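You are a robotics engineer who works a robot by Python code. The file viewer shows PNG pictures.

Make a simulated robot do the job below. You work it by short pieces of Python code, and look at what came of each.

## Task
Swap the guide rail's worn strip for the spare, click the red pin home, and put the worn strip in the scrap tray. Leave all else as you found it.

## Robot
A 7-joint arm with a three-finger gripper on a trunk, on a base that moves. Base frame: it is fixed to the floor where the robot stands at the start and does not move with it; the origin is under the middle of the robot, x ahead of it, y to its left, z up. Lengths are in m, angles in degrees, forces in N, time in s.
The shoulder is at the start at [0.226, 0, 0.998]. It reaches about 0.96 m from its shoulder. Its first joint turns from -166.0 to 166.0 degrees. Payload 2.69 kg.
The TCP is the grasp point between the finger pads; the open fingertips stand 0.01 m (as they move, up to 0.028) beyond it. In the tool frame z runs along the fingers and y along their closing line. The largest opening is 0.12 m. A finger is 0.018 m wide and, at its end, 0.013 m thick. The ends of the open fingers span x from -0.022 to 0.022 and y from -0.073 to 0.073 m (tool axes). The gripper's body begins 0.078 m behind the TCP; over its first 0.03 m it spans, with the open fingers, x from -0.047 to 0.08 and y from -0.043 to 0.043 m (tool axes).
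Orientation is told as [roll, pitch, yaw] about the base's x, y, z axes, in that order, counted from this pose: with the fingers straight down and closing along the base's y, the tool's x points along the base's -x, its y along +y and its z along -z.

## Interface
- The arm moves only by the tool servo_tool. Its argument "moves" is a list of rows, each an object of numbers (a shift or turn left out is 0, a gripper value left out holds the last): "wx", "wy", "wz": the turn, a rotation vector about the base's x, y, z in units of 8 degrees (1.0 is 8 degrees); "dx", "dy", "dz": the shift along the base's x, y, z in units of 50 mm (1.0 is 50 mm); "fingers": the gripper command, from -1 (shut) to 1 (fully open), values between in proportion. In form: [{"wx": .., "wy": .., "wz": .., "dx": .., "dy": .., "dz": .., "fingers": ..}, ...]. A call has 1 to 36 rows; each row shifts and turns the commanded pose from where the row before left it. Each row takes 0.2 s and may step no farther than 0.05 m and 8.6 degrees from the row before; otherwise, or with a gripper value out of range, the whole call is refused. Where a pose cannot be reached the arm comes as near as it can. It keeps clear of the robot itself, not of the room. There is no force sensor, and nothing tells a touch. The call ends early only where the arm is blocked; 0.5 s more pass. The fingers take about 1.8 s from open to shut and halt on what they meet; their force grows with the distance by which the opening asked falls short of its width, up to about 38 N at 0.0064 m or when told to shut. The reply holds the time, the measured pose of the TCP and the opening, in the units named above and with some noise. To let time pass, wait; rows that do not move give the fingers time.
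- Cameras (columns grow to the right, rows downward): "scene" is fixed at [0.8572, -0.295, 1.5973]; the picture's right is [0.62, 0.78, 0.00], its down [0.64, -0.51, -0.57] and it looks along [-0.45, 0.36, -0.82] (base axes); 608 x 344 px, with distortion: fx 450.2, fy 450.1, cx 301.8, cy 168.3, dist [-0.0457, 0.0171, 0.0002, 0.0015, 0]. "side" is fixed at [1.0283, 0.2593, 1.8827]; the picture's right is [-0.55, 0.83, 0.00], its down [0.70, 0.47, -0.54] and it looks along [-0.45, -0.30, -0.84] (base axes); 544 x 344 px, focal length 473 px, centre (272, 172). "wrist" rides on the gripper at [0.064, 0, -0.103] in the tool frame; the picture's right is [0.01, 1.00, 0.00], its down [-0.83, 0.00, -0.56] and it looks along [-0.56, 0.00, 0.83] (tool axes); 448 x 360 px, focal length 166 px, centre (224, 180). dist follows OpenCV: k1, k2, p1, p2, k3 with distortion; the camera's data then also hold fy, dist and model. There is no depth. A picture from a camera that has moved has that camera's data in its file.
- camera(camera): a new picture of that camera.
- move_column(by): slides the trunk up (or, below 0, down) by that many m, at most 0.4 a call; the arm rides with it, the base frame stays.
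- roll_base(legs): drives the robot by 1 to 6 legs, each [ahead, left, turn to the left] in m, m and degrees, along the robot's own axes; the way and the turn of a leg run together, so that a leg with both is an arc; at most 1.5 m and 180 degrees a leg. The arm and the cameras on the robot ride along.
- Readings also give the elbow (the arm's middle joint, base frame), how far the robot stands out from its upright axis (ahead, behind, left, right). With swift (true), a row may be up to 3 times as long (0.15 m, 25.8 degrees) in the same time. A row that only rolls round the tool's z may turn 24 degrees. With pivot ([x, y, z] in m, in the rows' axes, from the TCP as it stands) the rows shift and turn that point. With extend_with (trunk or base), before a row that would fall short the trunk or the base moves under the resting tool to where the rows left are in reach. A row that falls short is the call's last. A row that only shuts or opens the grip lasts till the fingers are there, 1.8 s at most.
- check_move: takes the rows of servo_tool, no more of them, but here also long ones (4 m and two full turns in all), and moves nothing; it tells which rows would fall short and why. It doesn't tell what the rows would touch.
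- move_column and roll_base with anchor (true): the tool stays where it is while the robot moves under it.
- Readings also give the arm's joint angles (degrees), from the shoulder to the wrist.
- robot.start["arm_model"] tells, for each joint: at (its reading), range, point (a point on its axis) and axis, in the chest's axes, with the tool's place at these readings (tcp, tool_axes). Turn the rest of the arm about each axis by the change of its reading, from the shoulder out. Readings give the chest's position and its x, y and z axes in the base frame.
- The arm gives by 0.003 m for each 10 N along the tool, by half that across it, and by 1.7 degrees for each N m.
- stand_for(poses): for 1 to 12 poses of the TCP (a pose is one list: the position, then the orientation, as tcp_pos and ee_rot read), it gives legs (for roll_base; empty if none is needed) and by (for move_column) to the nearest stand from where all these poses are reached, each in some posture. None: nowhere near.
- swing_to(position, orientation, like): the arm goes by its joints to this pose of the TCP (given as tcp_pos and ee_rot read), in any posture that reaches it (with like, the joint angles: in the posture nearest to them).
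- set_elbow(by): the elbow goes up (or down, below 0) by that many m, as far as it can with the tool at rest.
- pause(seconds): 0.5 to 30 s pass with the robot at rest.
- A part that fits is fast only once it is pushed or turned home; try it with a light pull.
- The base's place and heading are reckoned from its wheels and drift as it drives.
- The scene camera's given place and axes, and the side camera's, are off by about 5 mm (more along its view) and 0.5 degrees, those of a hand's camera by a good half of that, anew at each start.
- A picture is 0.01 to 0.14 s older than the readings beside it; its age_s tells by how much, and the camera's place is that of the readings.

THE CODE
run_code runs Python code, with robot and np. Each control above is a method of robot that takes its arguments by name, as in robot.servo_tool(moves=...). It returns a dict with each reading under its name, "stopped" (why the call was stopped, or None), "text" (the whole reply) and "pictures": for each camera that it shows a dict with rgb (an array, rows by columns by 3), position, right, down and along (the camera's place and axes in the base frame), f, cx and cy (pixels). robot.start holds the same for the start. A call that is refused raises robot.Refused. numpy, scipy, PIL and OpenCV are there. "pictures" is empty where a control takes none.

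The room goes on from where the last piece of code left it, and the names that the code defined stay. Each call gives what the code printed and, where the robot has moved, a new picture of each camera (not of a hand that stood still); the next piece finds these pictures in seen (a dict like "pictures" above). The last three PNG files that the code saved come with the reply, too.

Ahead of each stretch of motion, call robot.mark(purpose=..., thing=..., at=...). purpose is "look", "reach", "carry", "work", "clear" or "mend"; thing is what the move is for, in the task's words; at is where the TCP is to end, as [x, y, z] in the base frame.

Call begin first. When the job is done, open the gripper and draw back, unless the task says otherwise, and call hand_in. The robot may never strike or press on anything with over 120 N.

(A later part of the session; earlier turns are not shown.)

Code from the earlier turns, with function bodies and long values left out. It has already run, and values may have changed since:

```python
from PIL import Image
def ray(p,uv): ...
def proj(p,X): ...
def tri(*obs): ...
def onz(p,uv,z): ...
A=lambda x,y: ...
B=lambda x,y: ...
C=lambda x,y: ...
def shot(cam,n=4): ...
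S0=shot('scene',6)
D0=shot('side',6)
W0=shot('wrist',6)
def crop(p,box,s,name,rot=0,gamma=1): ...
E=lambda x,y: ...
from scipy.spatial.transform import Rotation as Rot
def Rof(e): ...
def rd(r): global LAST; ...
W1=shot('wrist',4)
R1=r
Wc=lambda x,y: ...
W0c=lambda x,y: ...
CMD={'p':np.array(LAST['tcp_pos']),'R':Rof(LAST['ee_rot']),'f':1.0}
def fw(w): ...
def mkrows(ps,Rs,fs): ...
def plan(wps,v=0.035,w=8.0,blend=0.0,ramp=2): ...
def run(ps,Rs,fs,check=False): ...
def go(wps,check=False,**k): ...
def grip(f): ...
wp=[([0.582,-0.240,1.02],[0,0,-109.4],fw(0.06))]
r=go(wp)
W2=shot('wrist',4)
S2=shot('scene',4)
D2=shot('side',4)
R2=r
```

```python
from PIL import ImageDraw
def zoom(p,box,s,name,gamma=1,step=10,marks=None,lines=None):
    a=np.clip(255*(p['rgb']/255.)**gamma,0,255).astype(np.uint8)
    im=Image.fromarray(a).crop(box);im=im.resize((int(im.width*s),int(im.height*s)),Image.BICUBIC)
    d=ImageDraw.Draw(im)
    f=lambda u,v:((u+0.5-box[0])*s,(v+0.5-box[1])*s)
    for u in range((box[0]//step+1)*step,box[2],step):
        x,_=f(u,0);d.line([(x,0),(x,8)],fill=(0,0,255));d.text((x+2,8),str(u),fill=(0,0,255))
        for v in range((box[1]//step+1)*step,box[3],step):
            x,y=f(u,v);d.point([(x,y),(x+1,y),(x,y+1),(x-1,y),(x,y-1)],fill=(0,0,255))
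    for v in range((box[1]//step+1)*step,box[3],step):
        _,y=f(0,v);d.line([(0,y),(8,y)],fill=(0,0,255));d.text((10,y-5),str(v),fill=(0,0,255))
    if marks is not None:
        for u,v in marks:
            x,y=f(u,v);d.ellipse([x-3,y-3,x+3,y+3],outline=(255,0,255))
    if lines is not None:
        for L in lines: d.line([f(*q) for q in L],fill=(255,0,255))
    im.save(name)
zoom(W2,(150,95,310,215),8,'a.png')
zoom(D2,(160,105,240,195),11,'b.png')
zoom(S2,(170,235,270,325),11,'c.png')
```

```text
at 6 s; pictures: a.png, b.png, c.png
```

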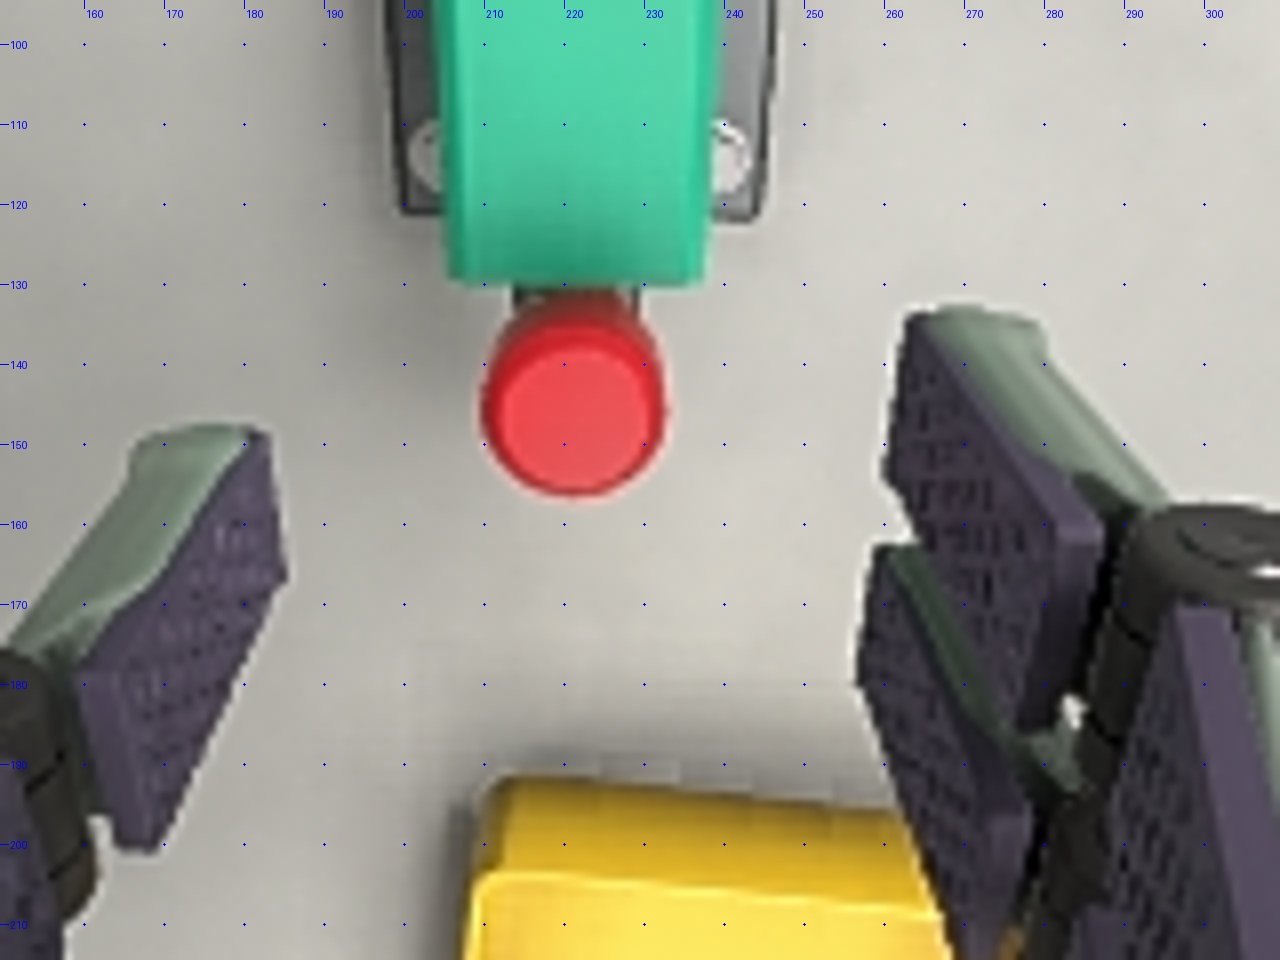

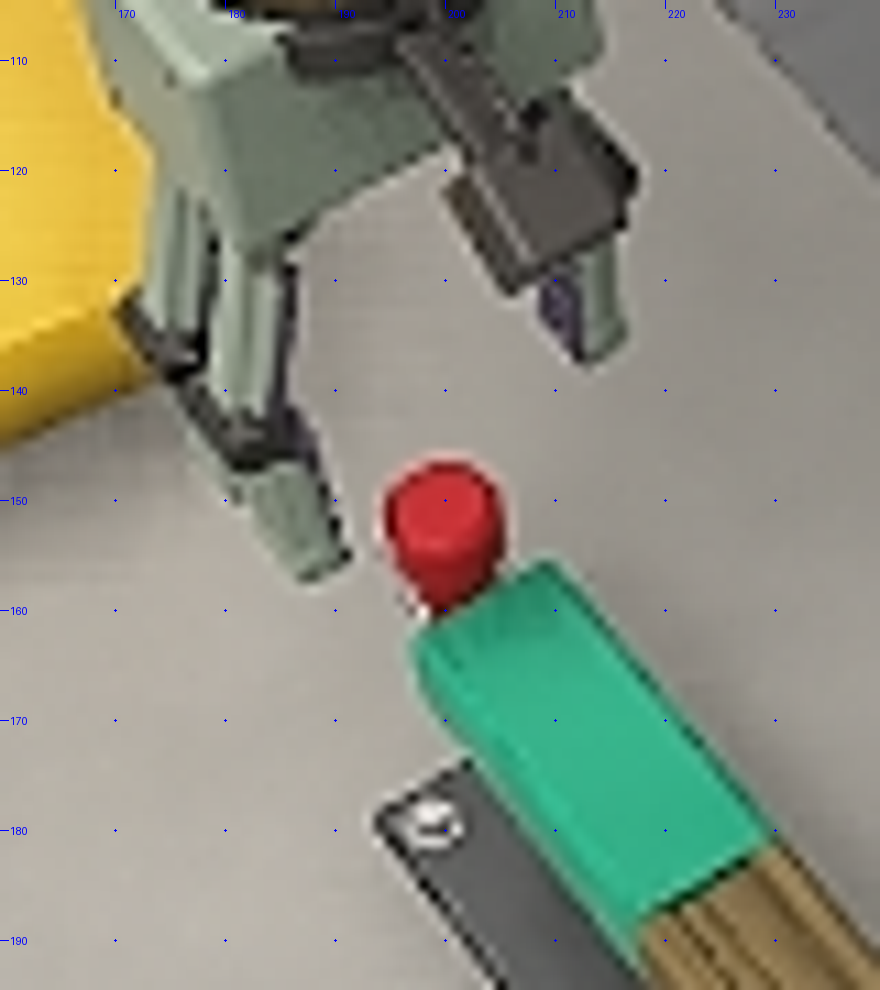

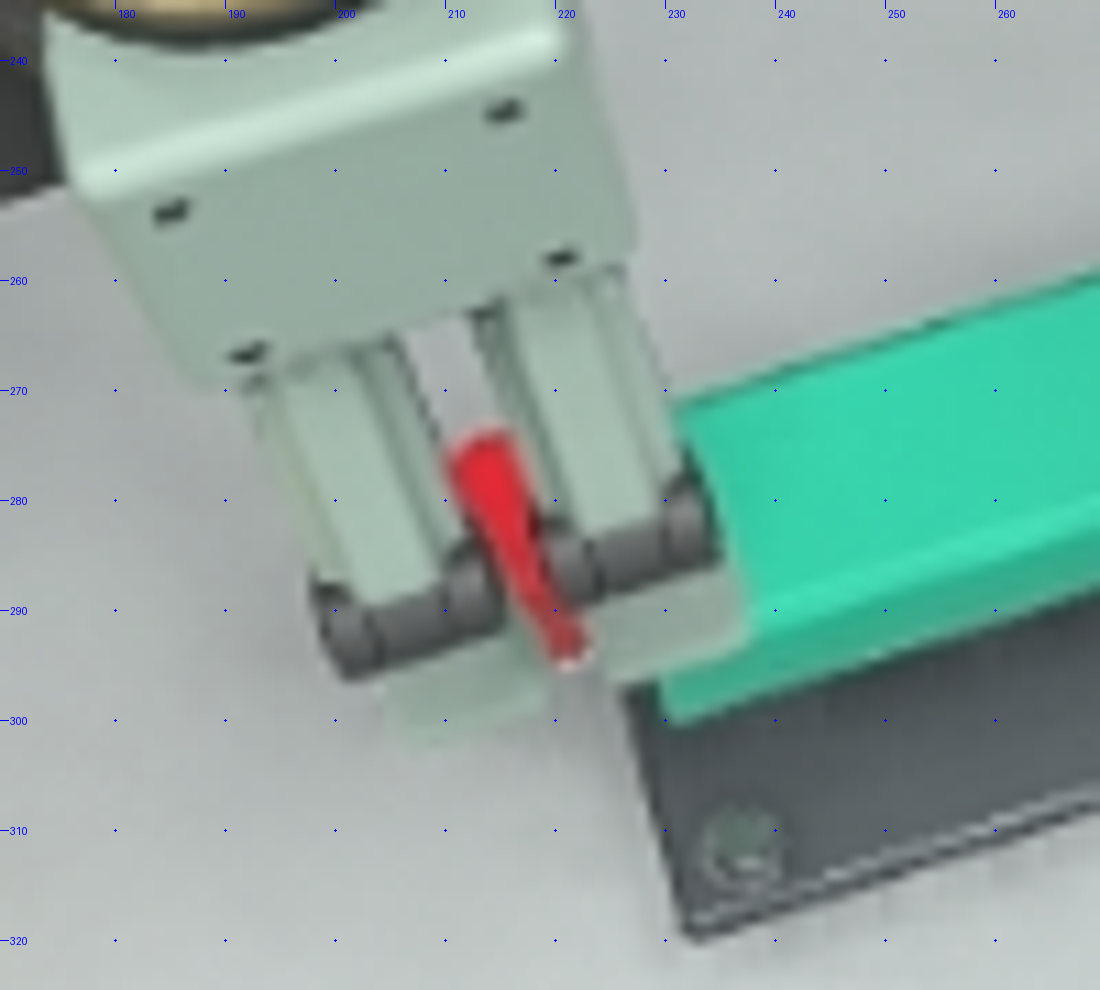

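```python
from scipy.optimize import least_squares
R0m=np.diag([-1.,1,-1])
def toolR(e): return Rof(e).as_matrix()@R0m
def camtool(p,r):
    T=toolR(r['ee_rot']);return T.T@(p['position']-np.array(r['tcp_pos'])),T.T@np.stack([p['right'],p['down'],p['along']],1)
for p,r in ((W0,robot.start),(W1,R1),(W2,R2)): print(*camtool(p,r))
def adj(p,dp,dw):
    M=np.stack([p['right'],p['down'],p['along']],1);q=dict(p)
    q['position']=p['position']+M@dp;M2=M@Rot.from_rotvec(dw).as_matrix()
    q['right'],q['down'],q['along']=M2.T;return q
PAR=dict(px=0.58,py=-0.245,th=1.232,zt=0.856,zpin=0.952,zs=0.932,zb=0.908,ws=0.02,wp=0.036,a0=-0.0,a1=0.31,s0=0.014,L=0.09,zst=0.931,ast=0.29,wst=0.018,an=-0.03,zf=0.918,tip64=0.025,tcx=0.55,tcy=0.17,ch=0.003,wc=0.002,ab0=0.012,ab1=0.3,wb=0.027)
PRI={}
for c,(sp,sa,sr) in dict(w=(0.003,0.003,0.005),s=(0.005,0.01,0.009),d=(0.005,0.01,0.009)).items():
    for i,s in enumerate((sp,sp,sa,sr,sr,sr)): PAR[c+'c%d'%i]=0.;PRI[c+'c%d'%i]=(0,s)
for k,s in (('w0x',0.002),('w0y',0.003),('w0t',0.004)): PAR[k]=0.;PRI[k]=(0,s)
PRI['ch']=(0.003,0.001);PRI['wc']=(0.002,0.001)
def cam(p,c,x):
    q=adj(p,np.array([x[c+'c%d'%i] for i in range(3)]),np.array([x[c+'c%d'%i] for i in range(3,6)]))
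    if p is W0:
        Rz=Rot.from_rotvec([0,0,x['w0t']]).as_matrix()
        q['position']=Rz@q['position']+[x['w0x'],x['w0y'],0]
        for k in ('right','down','along'): q[k]=Rz@q[k]
    return q
def rp(x,a,b,z):
    c,s=np.cos(x['th']),np.sin(x['th']);return np.array([x['px']+a*c+b*s,x['py']+a*s-b*c,z])
def tp(r,v): return np.array(r['tcp_pos'])+toolR(r['ee_rot'])@np.array(v)
OBS=[]
def ob(name,fn,*o,s=0.6):
    for p,c,uv in o: OBS.append((name,fn,p,c,np.array(uv,float),s))
ob('pin',lambda x:rp(x,0,0,x['zpin']),(S0,'s',(216.0,281.0)),(D0,'d',(199.8,150.6)),(W1,'w',Wc(1268,415)),(W2,'w',(221.0,146.75)),s=0.5)
ob('pl0+',lambda x:rp(x,x['a0'],x['wp'],x['zt']+0.002),(S0,'s',(232.0,320.0)),(D0,'d',(193.3,179.0)),(W2,'w',(244.3,122.0)))
ob('pl0-',lambda x:rp(x,x['a0'],-x['wp'],x['zt']+0.002),(W2,'w',(199.5,121.5)),(W1,'w',Wc(1070,633)),(W0,'w',W0c(135,161)))
ob('pl1+',lambda x:rp(x,x['a1'],x['wp'],x['zt']+0.002),(S0,'s',A(1117,318)),(D0,'d',B(576,858)))
ob('pl1-',lambda x:rp(x,x['a1'],-x['wp'],x['zt']+0.002),(D0,'d',B(719,755)),(W1,'w',Wc(250,360)),(W0,'w',W0c(1047,432)))
ob('bolt0+',lambda x:rp(x,x['ab0'],x['wb'],x['zt']+0.007),(S0,'s',(237,311.3)),(D0,'d',(198.7,179.2)),(W2,'w',(239.3,114.0)))
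ob('bolt0-',lambda x:rp(x,x['ab0'],-x['wb'],x['zt']+0.007),(W1,'w',Wc(1041,593)),(W0,'w',W0c(165,203)),(W2,'w',(204.5,113.8)))
ob('bolt1+',lambda x:rp(x,x['ab1'],x['wb'],x['zt']+0.007),(S0,'s',A(1082,297)),(D0,'d',B(581,821)))
ob('bolt1-',lambda x:rp(x,x['ab1'],-x['wb'],x['zt']+0.007),(W1,'w',Wc(274,345)),(W0,'w',W0c(1017,450)),(D0,'d',B(686,748)))
ob('g1r-',lambda x:rp(x,x['s0'],-x['ws'],x['zs']-x['ch']),(W2,'w',(205.4,129.6)))
ob('g1r+',lambda x:rp(x,x['s0'],x['ws'],x['zs']-x['ch']),(W2,'w',(237.4,130.0)),(W1,'w',Wc(1165,395)))
ob('g1f-',lambda x:rp(x,x['s0']+x['L'],-x['ws'],x['zs']-x['ch']),(W2,'w',(200.3,25.2)),(W1,'w',Wc(830,402)))
ob('g1f+',lambda x:rp(x,x['s0']+x['L'],x['ws'],x['zs']-x['ch']),(W2,'w',(243.0,25.2)))
ob('g1rt-',lambda x:rp(x,x['s0'],-x['ws']+x['wc'],x['zs']-0.001),(S0,'s',A(222,369)),(D0,'d',(209.2,155.4)))
ob('g1ft-',lambda x:rp(x,x['s0']+x['L'],-x['ws']+x['wc'],x['zs']-0.001),(S0,'s',A(495,288)),(D0,'d',(229.8,180.8)))
ob('g3rt-',lambda x:rp(x,x['s0']+2*x['L'],-x['ws']+x['wc'],x['zs']-0.001),(S0,'s',A(758,205)),(D0,'d',B(497,473)))
ob('g1rb+',lambda x:rp(x,x['s0'],x['ws'],x['zb']),(S0,'s',(230.5,300.4)))
ob('g1fb+',lambda x:rp(x,x['s0']+x['L'],x['ws'],x['zb']),(S0,'s',A(528,415)))
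ob('g3rb+',lambda x:rp(x,x['s0']+2*x['L'],x['ws'],x['zb']),(S0,'s',A(796,330)))
ob('g1rb-',lambda x:rp(x,x['s0'],-x['ws'],x['zb']),(W1,'w',Wc(1120,530)),(W0,'w',W0c(22,265)))
ob('g1fb-',lambda x:rp(x,x['s0']+x['L'],-x['ws'],x['zb']),(W1,'w',Wc(811,437)),(W0,'w',W0c(368,361)))
ob('g3rb-',lambda x:rp(x,x['s0']+2*x['L'],-x['ws'],x['zb']),(W1,'w',Wc(540,351)))
ob('stop-',lambda x:rp(x,x['ast'],-x['wst'],x['zst']),(S0,'s',A(1024,117)),(D0,'d',B(656,657)),(W1,'w',Wc(262,224)),(W0,'w',W0c(948,567)),s=0.9)
ob('stop+',lambda x:rp(x,x['ast'],x['wst'],x['zst']),(S0,'s',A(1072,211)),(D0,'d',B(575,720)),(W1,'w',Wc(320,155)),(W0,'w',W0c(927,640)),s=0.9)
ob('nose',lambda x:rp(x,x['an'],0,x['zf']),(S0,'s',A(120,472)),(W1,'w',Wc(1283,508)),s=0.8)
ob('tc',lambda x:np.array([x['tcx'],x['tcy'],x['zt']]),(S0,'s',(390,166.5)),(D0,'d',(352.5,248.5)),(W1,'w',(369.5,123)),(W0,'w',(272.5,122.5)),s=1.0)
h=R2['width']/2
for v,uv in [((0.009,-h),(183.0,148.7)),((-0.009,-h),(185.3,166.5)),((0.022,h),(262.8,133.7)),((0.004,h),(259.8,154.5)),((-0.004,h),(258.7,162.9)),((-0.022,h),(256.5,179.5))]:
    ob('f64',lambda x,v=v:tp(R2,[*v,x['tip64']]),(W2,'w',uv),s=0.8)
for v,uv in [((0.022,h),(191.3,155.0)),((0.022,h+0.013),(187.5,157.3)),((0.009,-h),(212.5,137.5)),((0.009,-h-0.013),(216.3,135))]:
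    ob('f64',lambda x,v=v:tp(R2,[*v,x['tip64']]),(D2,'d',uv),s=0.9)
for v,uv in [((-0.022,h+.013),(206.5,302.5)),((-0.004,h+0.013),(219.5,298.5)),((0.004,h+.013),(225.5,296.7)),((0.022,h+0.013),(238,292.5))]:
    ob('f64',lambda x,v=v:tp(R2,[*v,x['tip64']]),(S2,'s',uv),s=1.2)
h1=0.06
for v,uv in [((0.009,-h1),(139.5,156.9)),((-0.009,-h1),(146.9,175.5)),((0.022,h1),(306.9,141.5)),((0.004,h1),(299.7,163.5)),((-0.004,h1),(296.9,172.9)),((-0.022,h1),(291.5,189.9))]:
    ob('f120',lambda x,v=v:tp(R1,[*v,0.01]),(W1,'w',uv),s=0.9)
def solve(show=True):
    global X
    ks=list(PAR)
    def res(v):
        x=dict(zip(ks,v));out=[];cc={}
        for n,fn,p,c,uv,s in OBS:
            if id(p) not in cc: cc[id(p)]=cam(p,c,x)
            out+=list((proj(cc[id(p)],fn(x))[0]-uv)/s)
        for k,(m,s) in PRI.items(): out.append((x[k]-m)/s)
        return np.array(out)
    o=least_squares(res,[PAR[k] for k in ks],x_scale=0.005,loss='soft_l1',f_scale=1.5)
    X=dict(zip(ks,o.x));sd=np.sqrt(np.diag(np.linalg.pinv(o.jac.T@o.jac)))
    print(', '.join('%s %.4f(%.1f)'%(k,v,s*1000) for k,v,s in zip(ks,o.x,sd)));print('yaw',np.degrees(X['th']))
    if show:
        for i,(n,fn,p,c,uv,s) in enumerate(OBS):
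            e=o.fun[2*i:2*i+2]*s
            if np.linalg.norm(e)>0.9: print(n,c,uv,e.round(1))
solve()
```

```text
[ 0.0653 -0.0021 -0.104 ] [[ 0.0052 -0.8319 -0.5549]
 [ 1.      0.0028  0.005 ]
 [-0.0026 -0.5549  0.8319]]
[ 0.0653 -0.0013 -0.1055] [[ 0.004  -0.8316 -0.5555]
 [ 1.      0.0036  0.0019]
 [ 0.0004 -0.5554  0.8316]]
[ 0.0642 -0.0006 -0.1051] [[ 0.0054 -0.8313 -0.5559]
 [ 1.      0.0057  0.0012]
 [ 0.0023 -0.5559  0.8312]]
px 0.5784(0.3), py -0.2474(0.6), th 1.2329(3.3), zt 0.8588(1.5), zpin 0.9521(1.2), zs 0.9322(1.4), zb 0.9068(1.3), ws 0.0185(0.3), wp 0.0341(0.4), a0 0.0039(0.7), a1 0.3112(1.3), s0 0.0117(0.6), L 0.0905(0.4), zst 0.9311(1.5), ast 0.2891(1.2), wst 0.0183(0.7), an -0.0263(1.1), zf 0.9164(2.0), tip64 0.0243(0.8), tcx 0.5473(1.6), tcy 0.1660(1.7), ch 0.0031(0.9), wc 0.0018(0.6), ab0 0.0156(0.7), ab1 0.3023(1.3), wb 0.0253(0.4), wc0 0.0030(0.5), wc1 -0.0003(0.5), wc2 0.0033(0.6), wc3 -0.0009(3.1), wc4 0.0004(2.6), wc5 -0.0048(2.4), sc0 -0.0001(3.6), sc1 -0.0003(3.3), sc2 -0.0039(2.6), sc3 0.0038(4.6), sc4 -0.0108(4.6), sc5 -0.0040(3.9), dc0 -0.0001(4.1), dc1 -0.0003(4.2), dc2 0.0079(4.8), dc3 0.0004(3.9), dc4 0.0011(3.7), dc5 -0.0068(4.2), w0x -0.0002(0.7), w0y -0.0028(2.0), w0t -0.0050(2.9)
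yaw 70.64020762925382
g1r+ w [106.5 170.5] [0.5 1.1]
g1rt- s [223.9 273.3] [-0.8  0.7]
tc d [352.5 248.5] [-0.1 -2.1]
tc w [369.5 123. ] [0.1 1.9]
f64 w [183.  148.7] [-1.3 -0.9]
f64 w [185.3 166.5] [-0.9  0.7]
f64 d [216.3 135. ] [1. 0.]
f64 s [206.5 302.5] [1.1 0.1]
f64 s [219.5 298.5] [1. 0.]
f120 w [139.5 156.9] [ 1.8 -0.5]
f120 w [146.9 175.5] [0.4 1.2]
at 6 s; pictures: none, as the robot has not moved
```

```python
YAW=70.64-180
U=np.array([np.cos(X['th']),np.sin(X['th']),0]);N=np.array([U[1],-U[0],0]);Z=np.array([0,0,1.])
PIN=np.array([X['px'],X['py'],0])
robot.mark(purpose='reach',thing='red pin',at=list(PIN+Z*0.9645))
r=go([(PIN+Z*0.985,[0,0,YAW],fw(0.046)),(PIN+Z*0.9645,None,None)],v=0.018,blend=0.5)
W3=shot('wrist',8);S3=shot('scene',4);D3=shot('side',4);R3=r
zoom(W3,(160,95,290,225),8,'a.png',marks=proj(cam(W3,'w',X),[rp(X,0,0,X['zpin']),rp(X,X['s0'],X['ws'],X['zs']-X['ch']),rp(X,X['s0'],-X['ws'],X['zs']-X['ch'])]))
zoom(D3,(160,115,240,195),11,'b.png')
zoom(S3,(180,245,270,325),11,'c.png')
```

```text
{'stopped': None, 'clock': 7.2, 'tcp_pos': [0.5781, -0.2473, 0.9646], 'ee_rot': [0.0, 0.2, -109.4], 'width': 0.0459, 'joint angles': [80.2, 110.0, -66.9, 121.3, -60.7, 97.7, -23.1], 'elbow': [0.3147, -0.4879, 1.1361], 'robot x, y, heading': [0.0008, -0.1673, -0.0], 'chest position': [0.1262, -0.1649, 0.9972]}
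rows 6 err mm [-0.2789  0.0973  0.1   ]
at 7 s; pictures: scene, wrist, side, a.png, b.png, c.png
```

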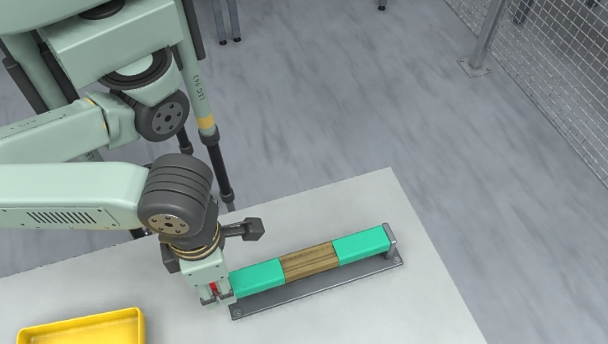

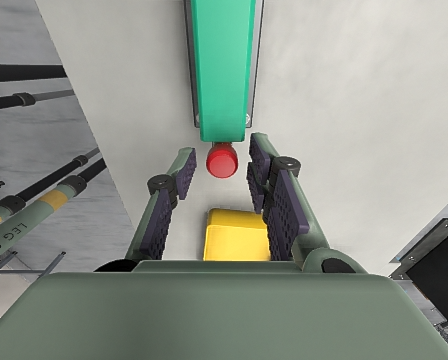

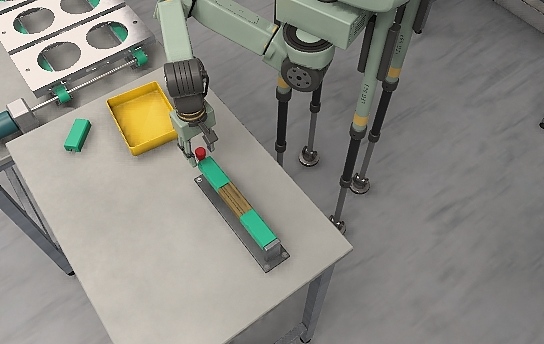

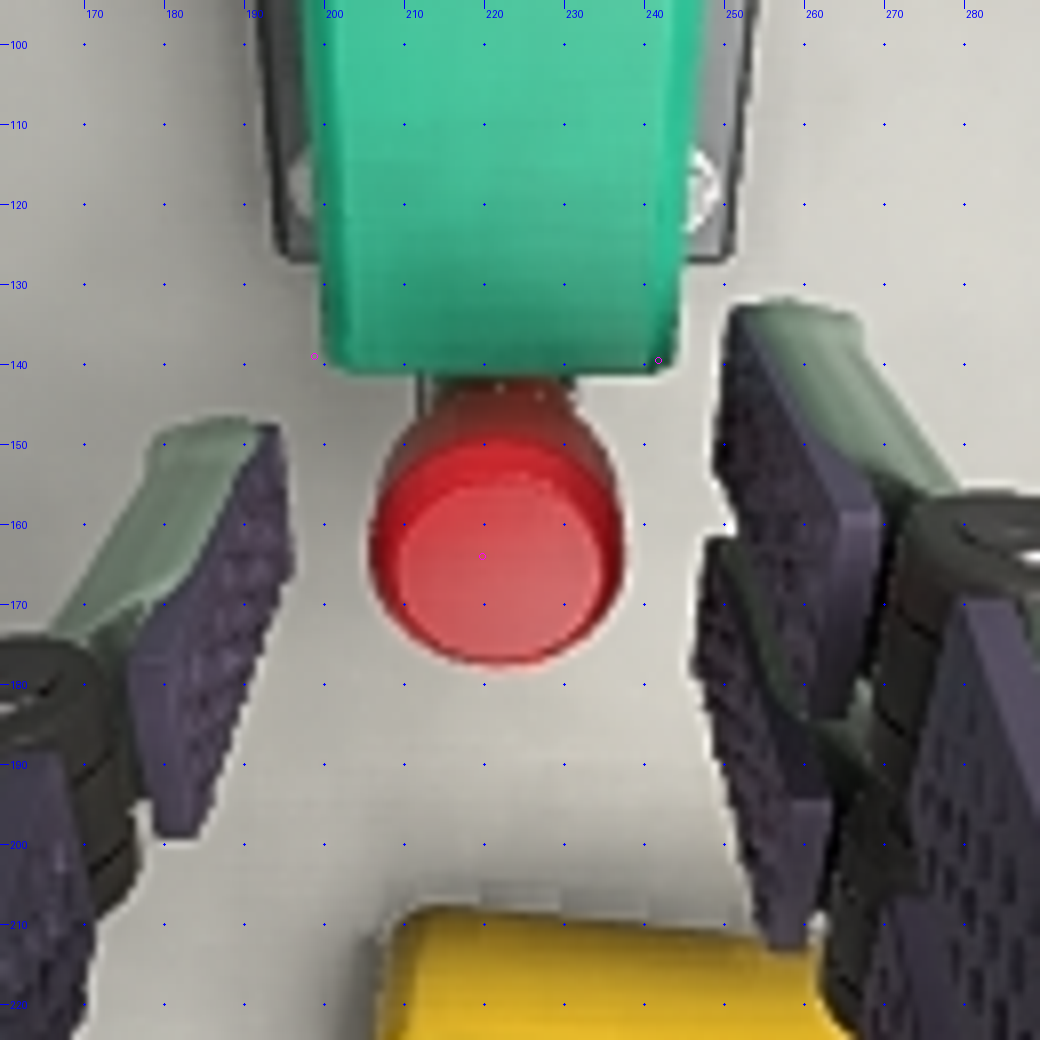

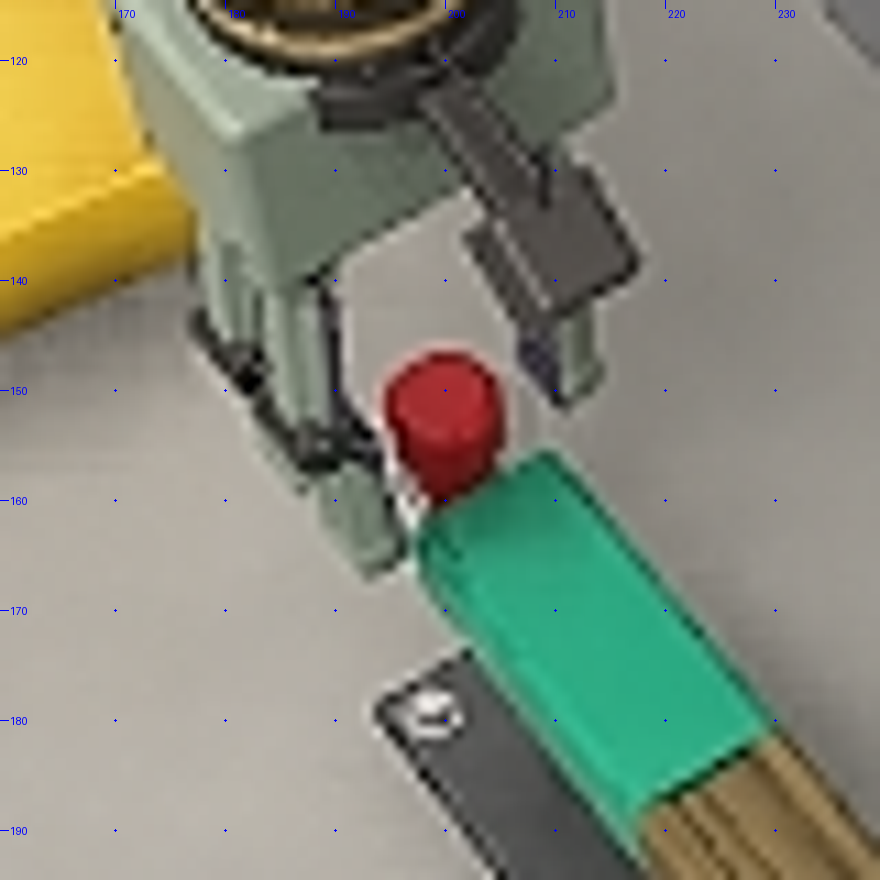

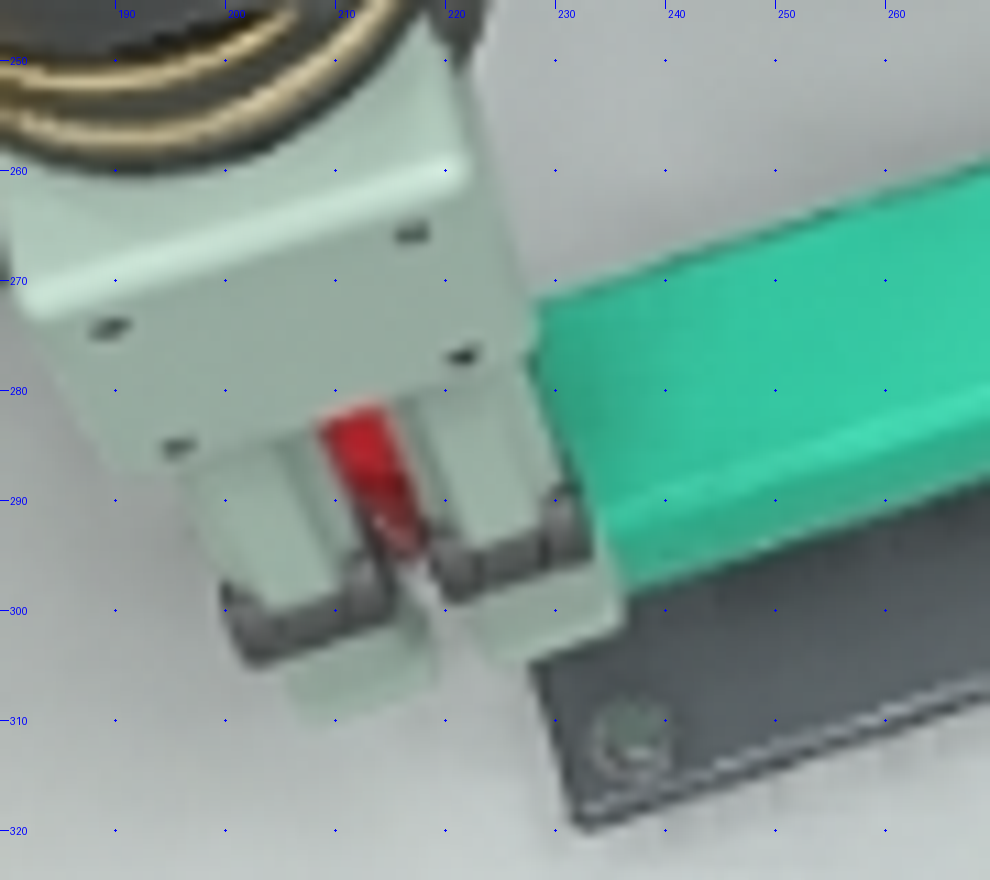

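```python
ps=[robot.camera(camera='wrist')['pictures']['wrist'] for _ in range(8)]
for p in ps: print(p['position'],p['right'],p['along'])
print(camtool(W3,R3))
print(camtool(R3['pictures']['wrist'],R3) if 'wrist' in R3['pictures'] else R3['pictures'].keys())
```

```text
[ 0.5991 -0.1879  1.0695] [ 0.9452 -0.3264  0.001 ] [-0.18   -0.5239 -0.8326]
[ 0.5991 -0.1879  1.0695] [ 0.9452 -0.3264  0.001 ] [-0.18   -0.5239 -0.8326]
[ 0.5991 -0.1879  1.0695] [ 0.9452 -0.3264  0.001 ] [-0.18   -0.5239 -0.8326]
[ 0.5991 -0.1879  1.0695] [ 0.9452 -0.3264  0.001 ] [-0.18   -0.5239 -0.8326]
[ 0.5991 -0.1879  1.0695] [ 0.9452 -0.3264  0.001 ] [-0.18   -0.5239 -0.8326]
[ 0.5991 -0.1879  1.0695] [ 0.9452 -0.3264  0.001 ] [-0.18   -0.5239 -0.8326]
[ 0.5991 -0.1879  1.0695] [ 0.9452 -0.3264  0.001 ] [-0.18   -0.5239 -0.8326]
[ 0.5991 -0.1879  1.0695] [ 0.9452 -0.3264  0.001 ] [-0.18   -0.5239 -0.8326]
(array([ 0.0634,  0.0001, -0.1047]), array([[ 0.0061, -0.8305, -0.5568],
       [ 1.    ,  0.0046,  0.0042],
       [-0.001 , -0.5569,  0.8307]]))
dict_keys([])
at 7 s; pictures: none, as the robot has not moved
```

```python
MP=np.array([0.0643,-0.0005,-0.1045]);MR=Rot.from_matrix([camtool(p,r)[1] for p,r in ((W0,robot.start),(W1,R1),(W2,R2),(W3,R3))]).mean().as_matrix()
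VIEW={}
def reg(name,W,r,free=True):
    T1=toolR(r['ee_rot']);T2=np.stack([W['right'],W['down'],W['along']],1)@MR.T
    T=Rot.from_matrix([T1,T2]).mean().as_matrix()
    t=0.65*np.array(r['tcp_pos'])+0.35*(W['position']-T@MP)
    W['name']=name;r['name']=name;VIEW[name]=(t,T)
    if free:
        for i in range(6): k=name+'_%d'%i;PAR[k]=0.;PRI[k]=(0,0.0004 if i<3 else 0.0015)
def pose(name,x):
    t,T=VIEW[name];d=np.array([x.get(name+'_%d'%i,0) for i in range(6)])
    t=t+d[:3];T=Rot.from_rotvec(d[3:]).as_matrix()@T
    if name=='v0':
        Rz=Rot.from_rotvec([0,0,x['w0t']]).as_matrix();t=Rz@t+[x['w0x'],x['w0y'],0];T=Rz@T
    return t,T
def cam(p,c,x):
    if c=='w':
        t,T=pose(p['name'],x);p=dict(p);p['position']=t+T@MP;p['right'],p['down'],p['along']=(T@MR).T
    return adj(p,np.array([x[c+'c%d'%i] for i in range(3)]),np.array([x[c+'c%d'%i] for i in range(3,6)]))
for n,W,r_ in (('v0',W0,robot.start),('v1',W1,R1),('v2',W2,R2),('v3',W3,R3)): reg(n,W,r_)
def tp(r,v,x=None):
    t,T=pose(r['name'],XC if x is None else x);return t+T@np.array(v)
ob('pin',lambda x:rp(x,0,0,x['zpin']),(W3,'w',(222.0,166.0)),s=0.5)
ob('g1r-',lambda x:rp(x,x['s0'],-x['ws'],x['zs']-x['ch']),(W3,'w',(199.6,139.5)))
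ob('g1r+',lambda x:rp(x,x['s0'],x['ws'],x['zs']-x['ch']),(W3,'w',(244.2,139.7)))
ob('pl0+',lambda x:rp(x,x['a0'],x['wp'],x['zt']+0.002),(W3,'w',(250.8,127.3)))
ob('pl0-',lambda x:rp(x,x['a0'],-x['wp'],x['zt']+0.002),(W3,'w',(194.3,127.2)))
PAR['tip46']=0.026
h3=R3['width']/2
for v,uv in [((0.009,-h3),(194.2,147.7)),((-0.009,-h3),(196.2,165.5)),((0.022,h3),(250.7,132.8)),((0.004,h3),(248.5,153.5)),((-0.004,h3),(247.7,161.8)),((-0.022,h3),(245.7,178.5))]:
    ob('f46',lambda x,v=v:tp(R3,[*v,x['tip46']]),(W3,'w',uv),s=0.6)
for v,uv in [((0.022,h3),(196.5,164.5)),((0.022,h3+0.013),(193,167.2)),((0.009,-h3),(210.5,151.7)),((0.009,-h3-0.013),(214.5,149))]:
    ob('f46',lambda x,v=v:tp(R3,[*v,x['tip46']]),(D3,'d',uv),s=0.9)
for v,uv in [((-0.022,h3+.013),(207,310.7)),((-0.004,h3+0.013),(219.5,306.5)),((0.004,h3+.013),(224.5,305.2)),((0.022,h3+0.013),(236.8,301.2))]:
    ob('f46',lambda x,v=v:tp(R3,[*v,x['tip46']]),(S3,'s',uv),s=1.2)
def solve(show=True):
    global X,XC
    ks=list(PAR)
    def res(v):
        global XC
        x=XC=dict(zip(ks,v));out=[];cc={}
        for n,fn,p,c,uv,s in OBS:
            if id(p) not in cc: cc[id(p)]=cam(p,c,x)
            out+=list((proj(cc[id(p)],fn(x))[0]-uv)/s)
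        for k,(m,s) in PRI.items(): out.append((x[k]-m)/s)
        return np.array(out)
    o=least_squares(res,[X.get(k,PAR[k]) for k in ks],x_scale=0.005,loss='soft_l1',f_scale=1.5,ftol=1e-5,max_nfev=15)
    X=XC=dict(zip(ks,o.x));sd=np.sqrt(np.diag(np.linalg.pinv(o.jac.T@o.jac)))
    print(', '.join('%s %.4f(%.1f)'%(k,v,s*1000) for k,v,s in zip(ks,o.x,sd) if '_' not in k));print('yaw',np.degrees(X['th']))
    if show:
        for i,(n,fn,p,c,uv,s) in enumerate(OBS):
            e=o.fun[2*i:2*i+2]*s
            if np.linalg.norm(e)>1.0: print(n,c,uv,e.round(1))
solve()
t,T=pose('v3',X);print('pin in tool',T.T@(rp(X,0,0,X['zpin'])-t))
```

```text
px 0.5785(0.4), py -0.2473(0.6), th 1.2329(3.2), zt 0.8589(1.4), zpin 0.9518(1.2), zs 0.9318(1.4), zb 0.9071(1.2), ws 0.0188(0.2), wp 0.0344(0.4), a0 0.0041(0.7), a1 0.3122(1.3), s0 0.0123(0.6), L 0.0904(0.5), zst 0.9311(1.5), ast 0.2899(1.3), wst 0.0183(0.7), an -0.0261(1.1), zf 0.9157(2.0), tip64 0.0257(0.8), tcx 0.5474(1.6), tcy 0.1673(1.7), ch 0.0031(0.9), wc 0.0021(0.6), ab0 0.0160(0.7), ab1 0.3032(1.3), wb 0.0254(0.4), wc0 0.0020(0.4), wc1 -0.0007(0.5), wc2 0.0024(0.5), wc3 -0.0012(3.1), wc4 0.0021(2.5), wc5 -0.0034(2.3), sc0 -0.0007(3.6), sc1 0.0005(3.4), sc2 -0.0053(2.7), sc3 0.0051(4.6), sc4 -0.0093(4.6), sc5 -0.0050(3.8), dc0 -0.0001(4.1), dc1 -0.0001(4.2), dc2 0.0058(4.9), dc3 0.0002(3.8), dc4 0.0015(3.7), dc5 -0.0073(4.0), w0x -0.0005(1.0), w0y -0.0021(2.0), w0t -0.0040(2.9), tip46 0.0278(0.8)
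yaw 70.63721972822796
g1r+ w [106.5 170.5] [0.7 1.4]
tc d [352.5 248.5] [ 0.  -2.1]
tc w [369.5 123. ] [0.2 1.9]
f120 w [139.5 156.9] [ 1.2 -0.6]
f120 w [146.9 175.5] [-0.1  1.2]
pin in tool [0.0004 0.0003 0.0127]
at 7 s; pictures: none, as the robot has not moved
```

```python
robot.mark(purpose='work',thing='red pin',at=list(PIN+Z*1.015))
r=grip(-1);RG=r
W4=shot('wrist',3);R4=r
r=go([(PIN+Z*0.98,None,None,0.006),(PIN+Z*1.015,None,None,0.015)])
W5=shot('wrist',4);S5=shot('scene',4);D5=shot('side',4);R5=r
zoom(W5,(160,95,290,225),8,'a.png')
zoom(D5,(160,115,240,195),11,'b.png')
zoom(S5,(180,245,270,325),11,'c.png')
```

```text
{'stopped': None, 'clock': 8.2, 'tcp_pos': [0.578, -0.2473, 0.9646], 'ee_rot': [0.1, 0.2, -109.4], 'width': 0.0257, 'joint angles': [80.2, 110.0, -66.9, 121.3, -60.6, 97.7, -23.1], 'elbow': [0.3147, -0.4879, 1.1361], 'robot x, y, heading': [0.0008, -0.1673, -0.0], 'chest position': [0.1261, -0.1649, 0.9972]}
{'stopped': None, 'clock': 9.9, 'tcp_pos': [0.5782, -0.2464, 1.0168], 'ee_rot': [0.2, 0.2, -109.4], 'width': 0.0257, 'joint angles': [79.6, 113.2, -62.0, 115.9, -56.2, 102.2, -24.5], 'elbow': [0.3171, -0.4801, 1.1576], 'robot x, y, heading': [0.0008, -0.1673, -0.0], 'chest position': [0.1262, -0.1649, 0.9972]}
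rows 7 err mm [-0.1789  0.9973  1.8   ]
at 10 s; pictures: scene, wrist, side, a.png, b.png, c.png
```

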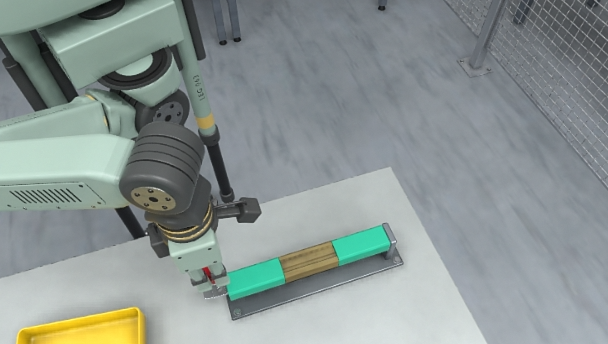

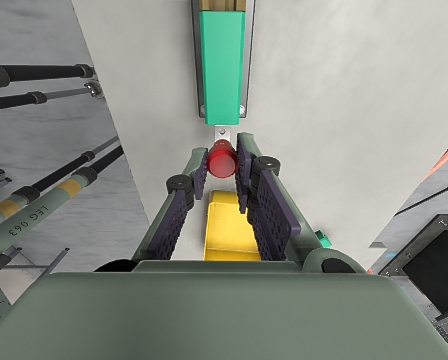

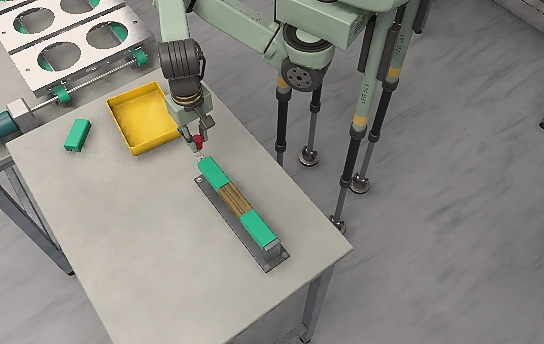

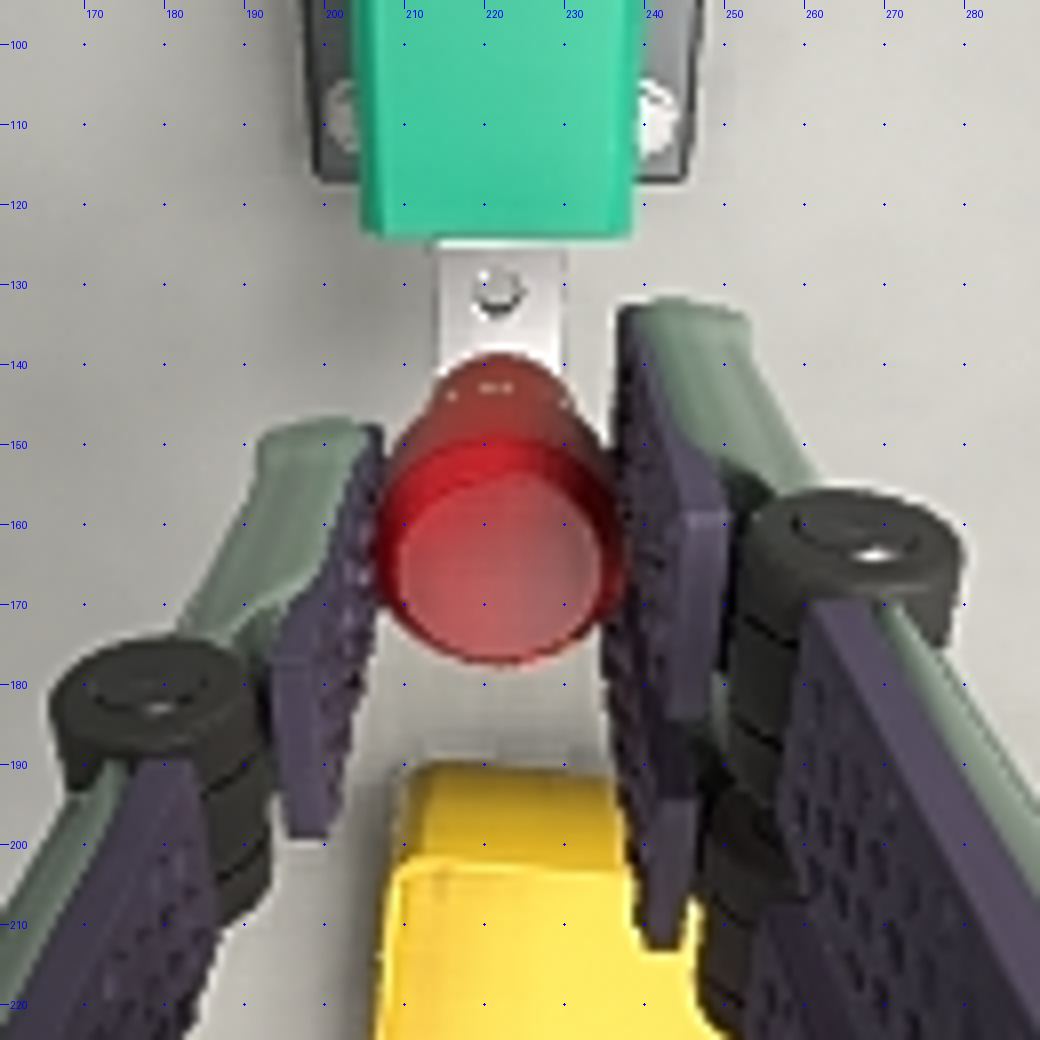

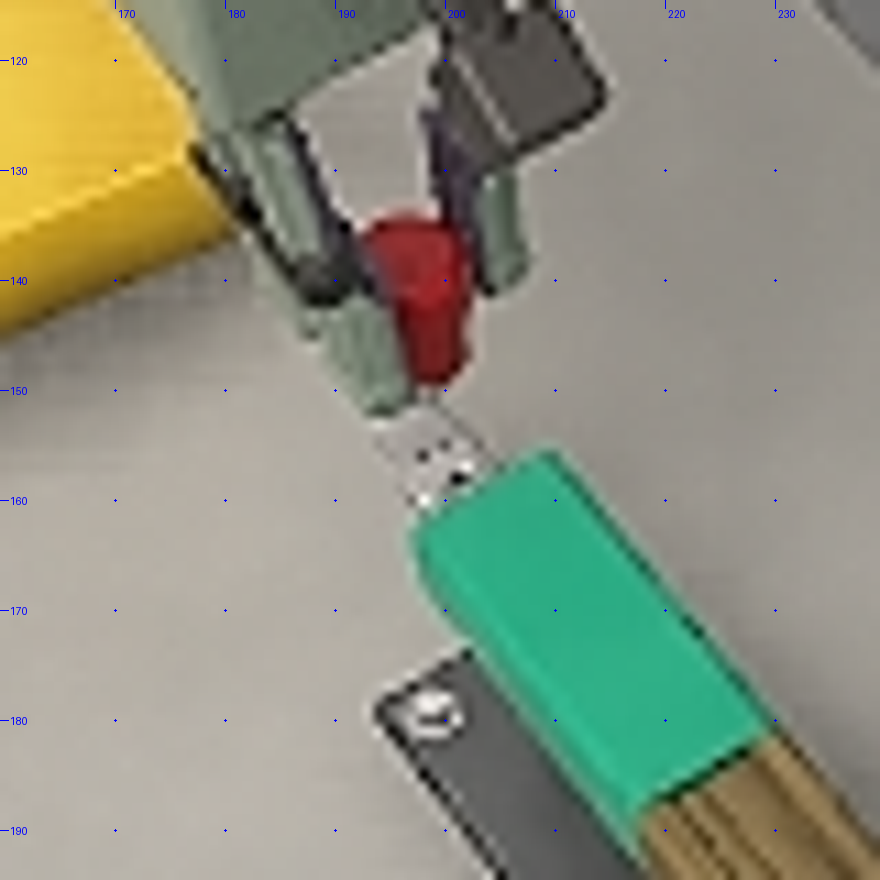

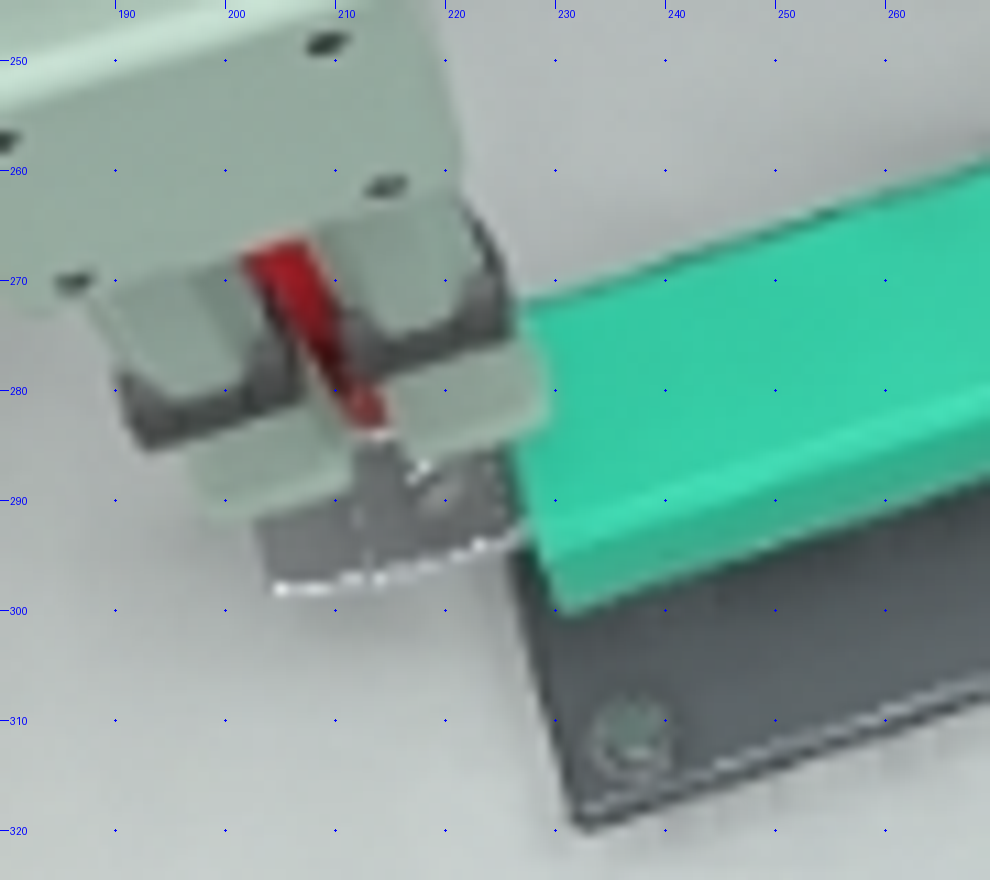

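```python
W5b=shot('wrist',12);S5b=shot('scene',12);D5b=shot('side',12)
for a,b in ((W5b,W5),): pass
reg('v5',W5b,R5)
ax=[tp(R5,[0,0,z],X) for z in (0.0127,0.03,0.0486,0.055,0.06,0.065,0.07)]
zoom(W5b,(204,118,240,154),26,'a.png',step=5,gamma=2,marks=proj(cam(W5b,'w',X),ax+[rp(X,0,0,X['zf'])]))
zoom(D5b,(186,132,214,166),28,'b.png',step=5,gamma=1.5,marks=proj(cam(D5b,'d',X),ax+[rp(X,0,0,X['zf'])]))
zoom(S5b,(198,272,232,302),28,'c.png',step=5,marks=proj(cam(S5b,'s',X),ax+[rp(X,0,0,X['zf'])]))
```

```text
at 10 s; pictures: a.png, b.png, c.png
```

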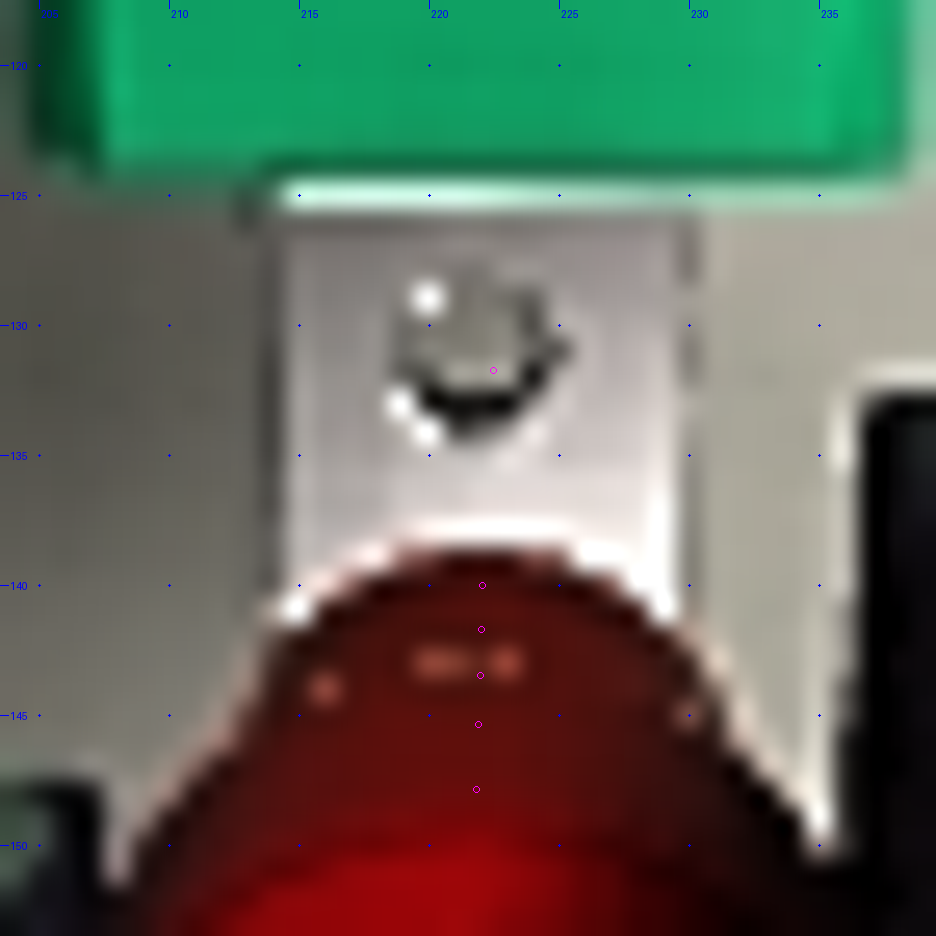

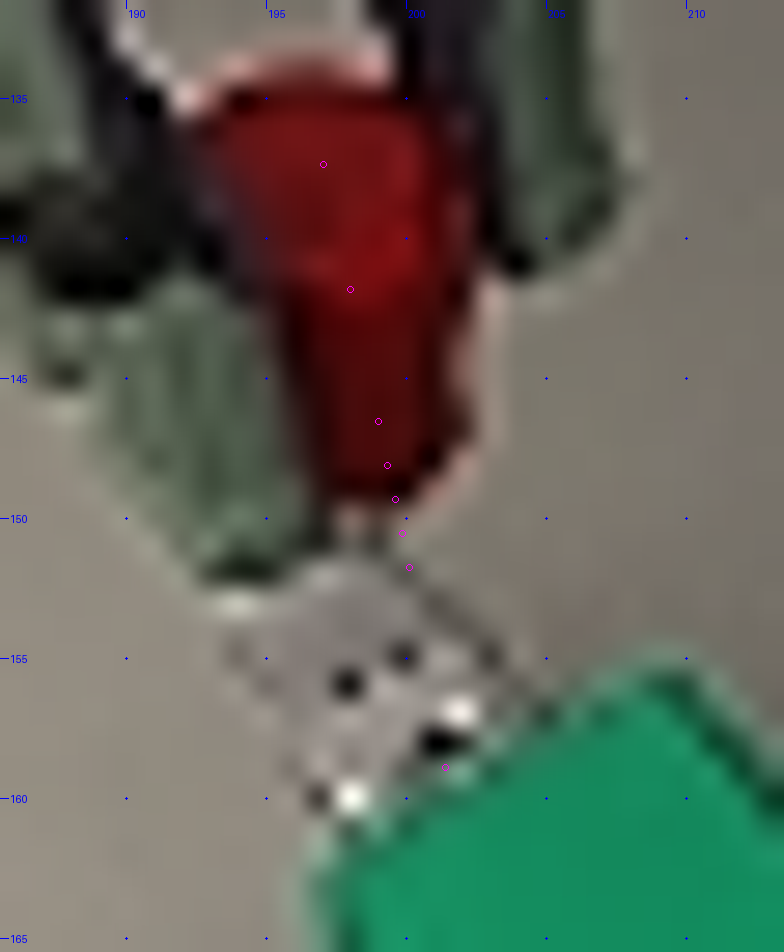

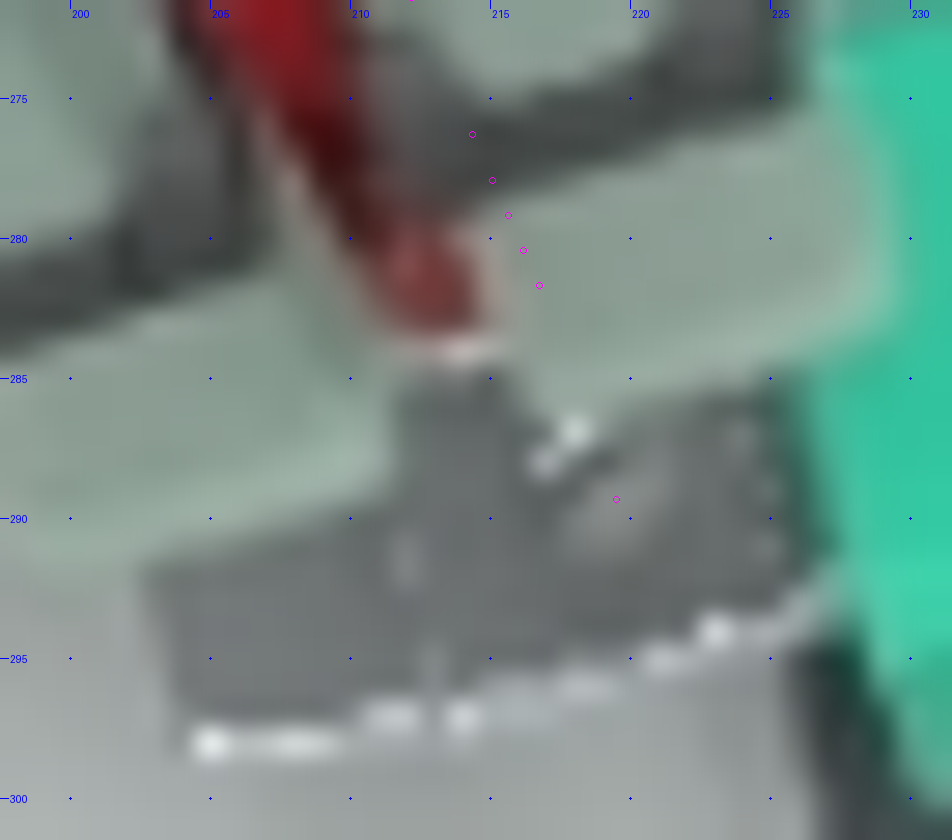

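```python
def RP(a,b,z): return PIN+a*U+b*N+z*Z
robot.mark(purpose='carry',thing='red pin',at=list(RP(0.03,0.11,0.912)))
r=go([(RP(0.015,0.06,1.008),None,None,0.03),(RP(0.03,0.11,0.97),None,None,0.03),(RP(0.03,0.11,0.925),None,None,0.02)],blend=0.7)
W6=shot('wrist',8);D6=shot('side',12);S6=shot('scene',6);R6=r;reg('v6',W6,R6)
ax=[tp(R6,[0,0,z],X) for z in (0.0127,0.0486,0.055,0.06,0.065)]
zoom(W6,(180,110,265,195),12,'a.png',step=5,marks=proj(cam(W6,'w',X),ax))
c=proj(cam(D6,'d',X),ax[1])[0].astype(int)
zoom(D6,(c[0]-20,c[1]-22,c[0]+20,c[1]+14),26,'b.png',step=5,marks=proj(cam(D6,'d',X),ax))
zoom(S6,(190,265,250,315),18,'c.png',step=5,marks=proj(cam(S6,'s',X),[rp(X,0,0,X['zf'])]))
```

```text
{'stopped': None, 'clock': 12.1, 'tcp_pos': [0.6926, -0.2546, 0.9252], 'ee_rot': [0.1, 0.2, -109.3], 'width': 0.0257, 'joint angles': [65.9, 107.7, -79.4, 103.5, -70.2, 95.5, -30.2], 'elbow': [0.3978, -0.4597, 1.1123], 'robot x, y, heading': [0.0008, -0.1673, -0.0], 'chest position': [0.1262, -0.1649, 0.9972]}
rows 9 err mm [0.496  0.9586 0.2   ]
at 12 s; pictures: scene, wrist, side, a.png, b.png, c.png
```

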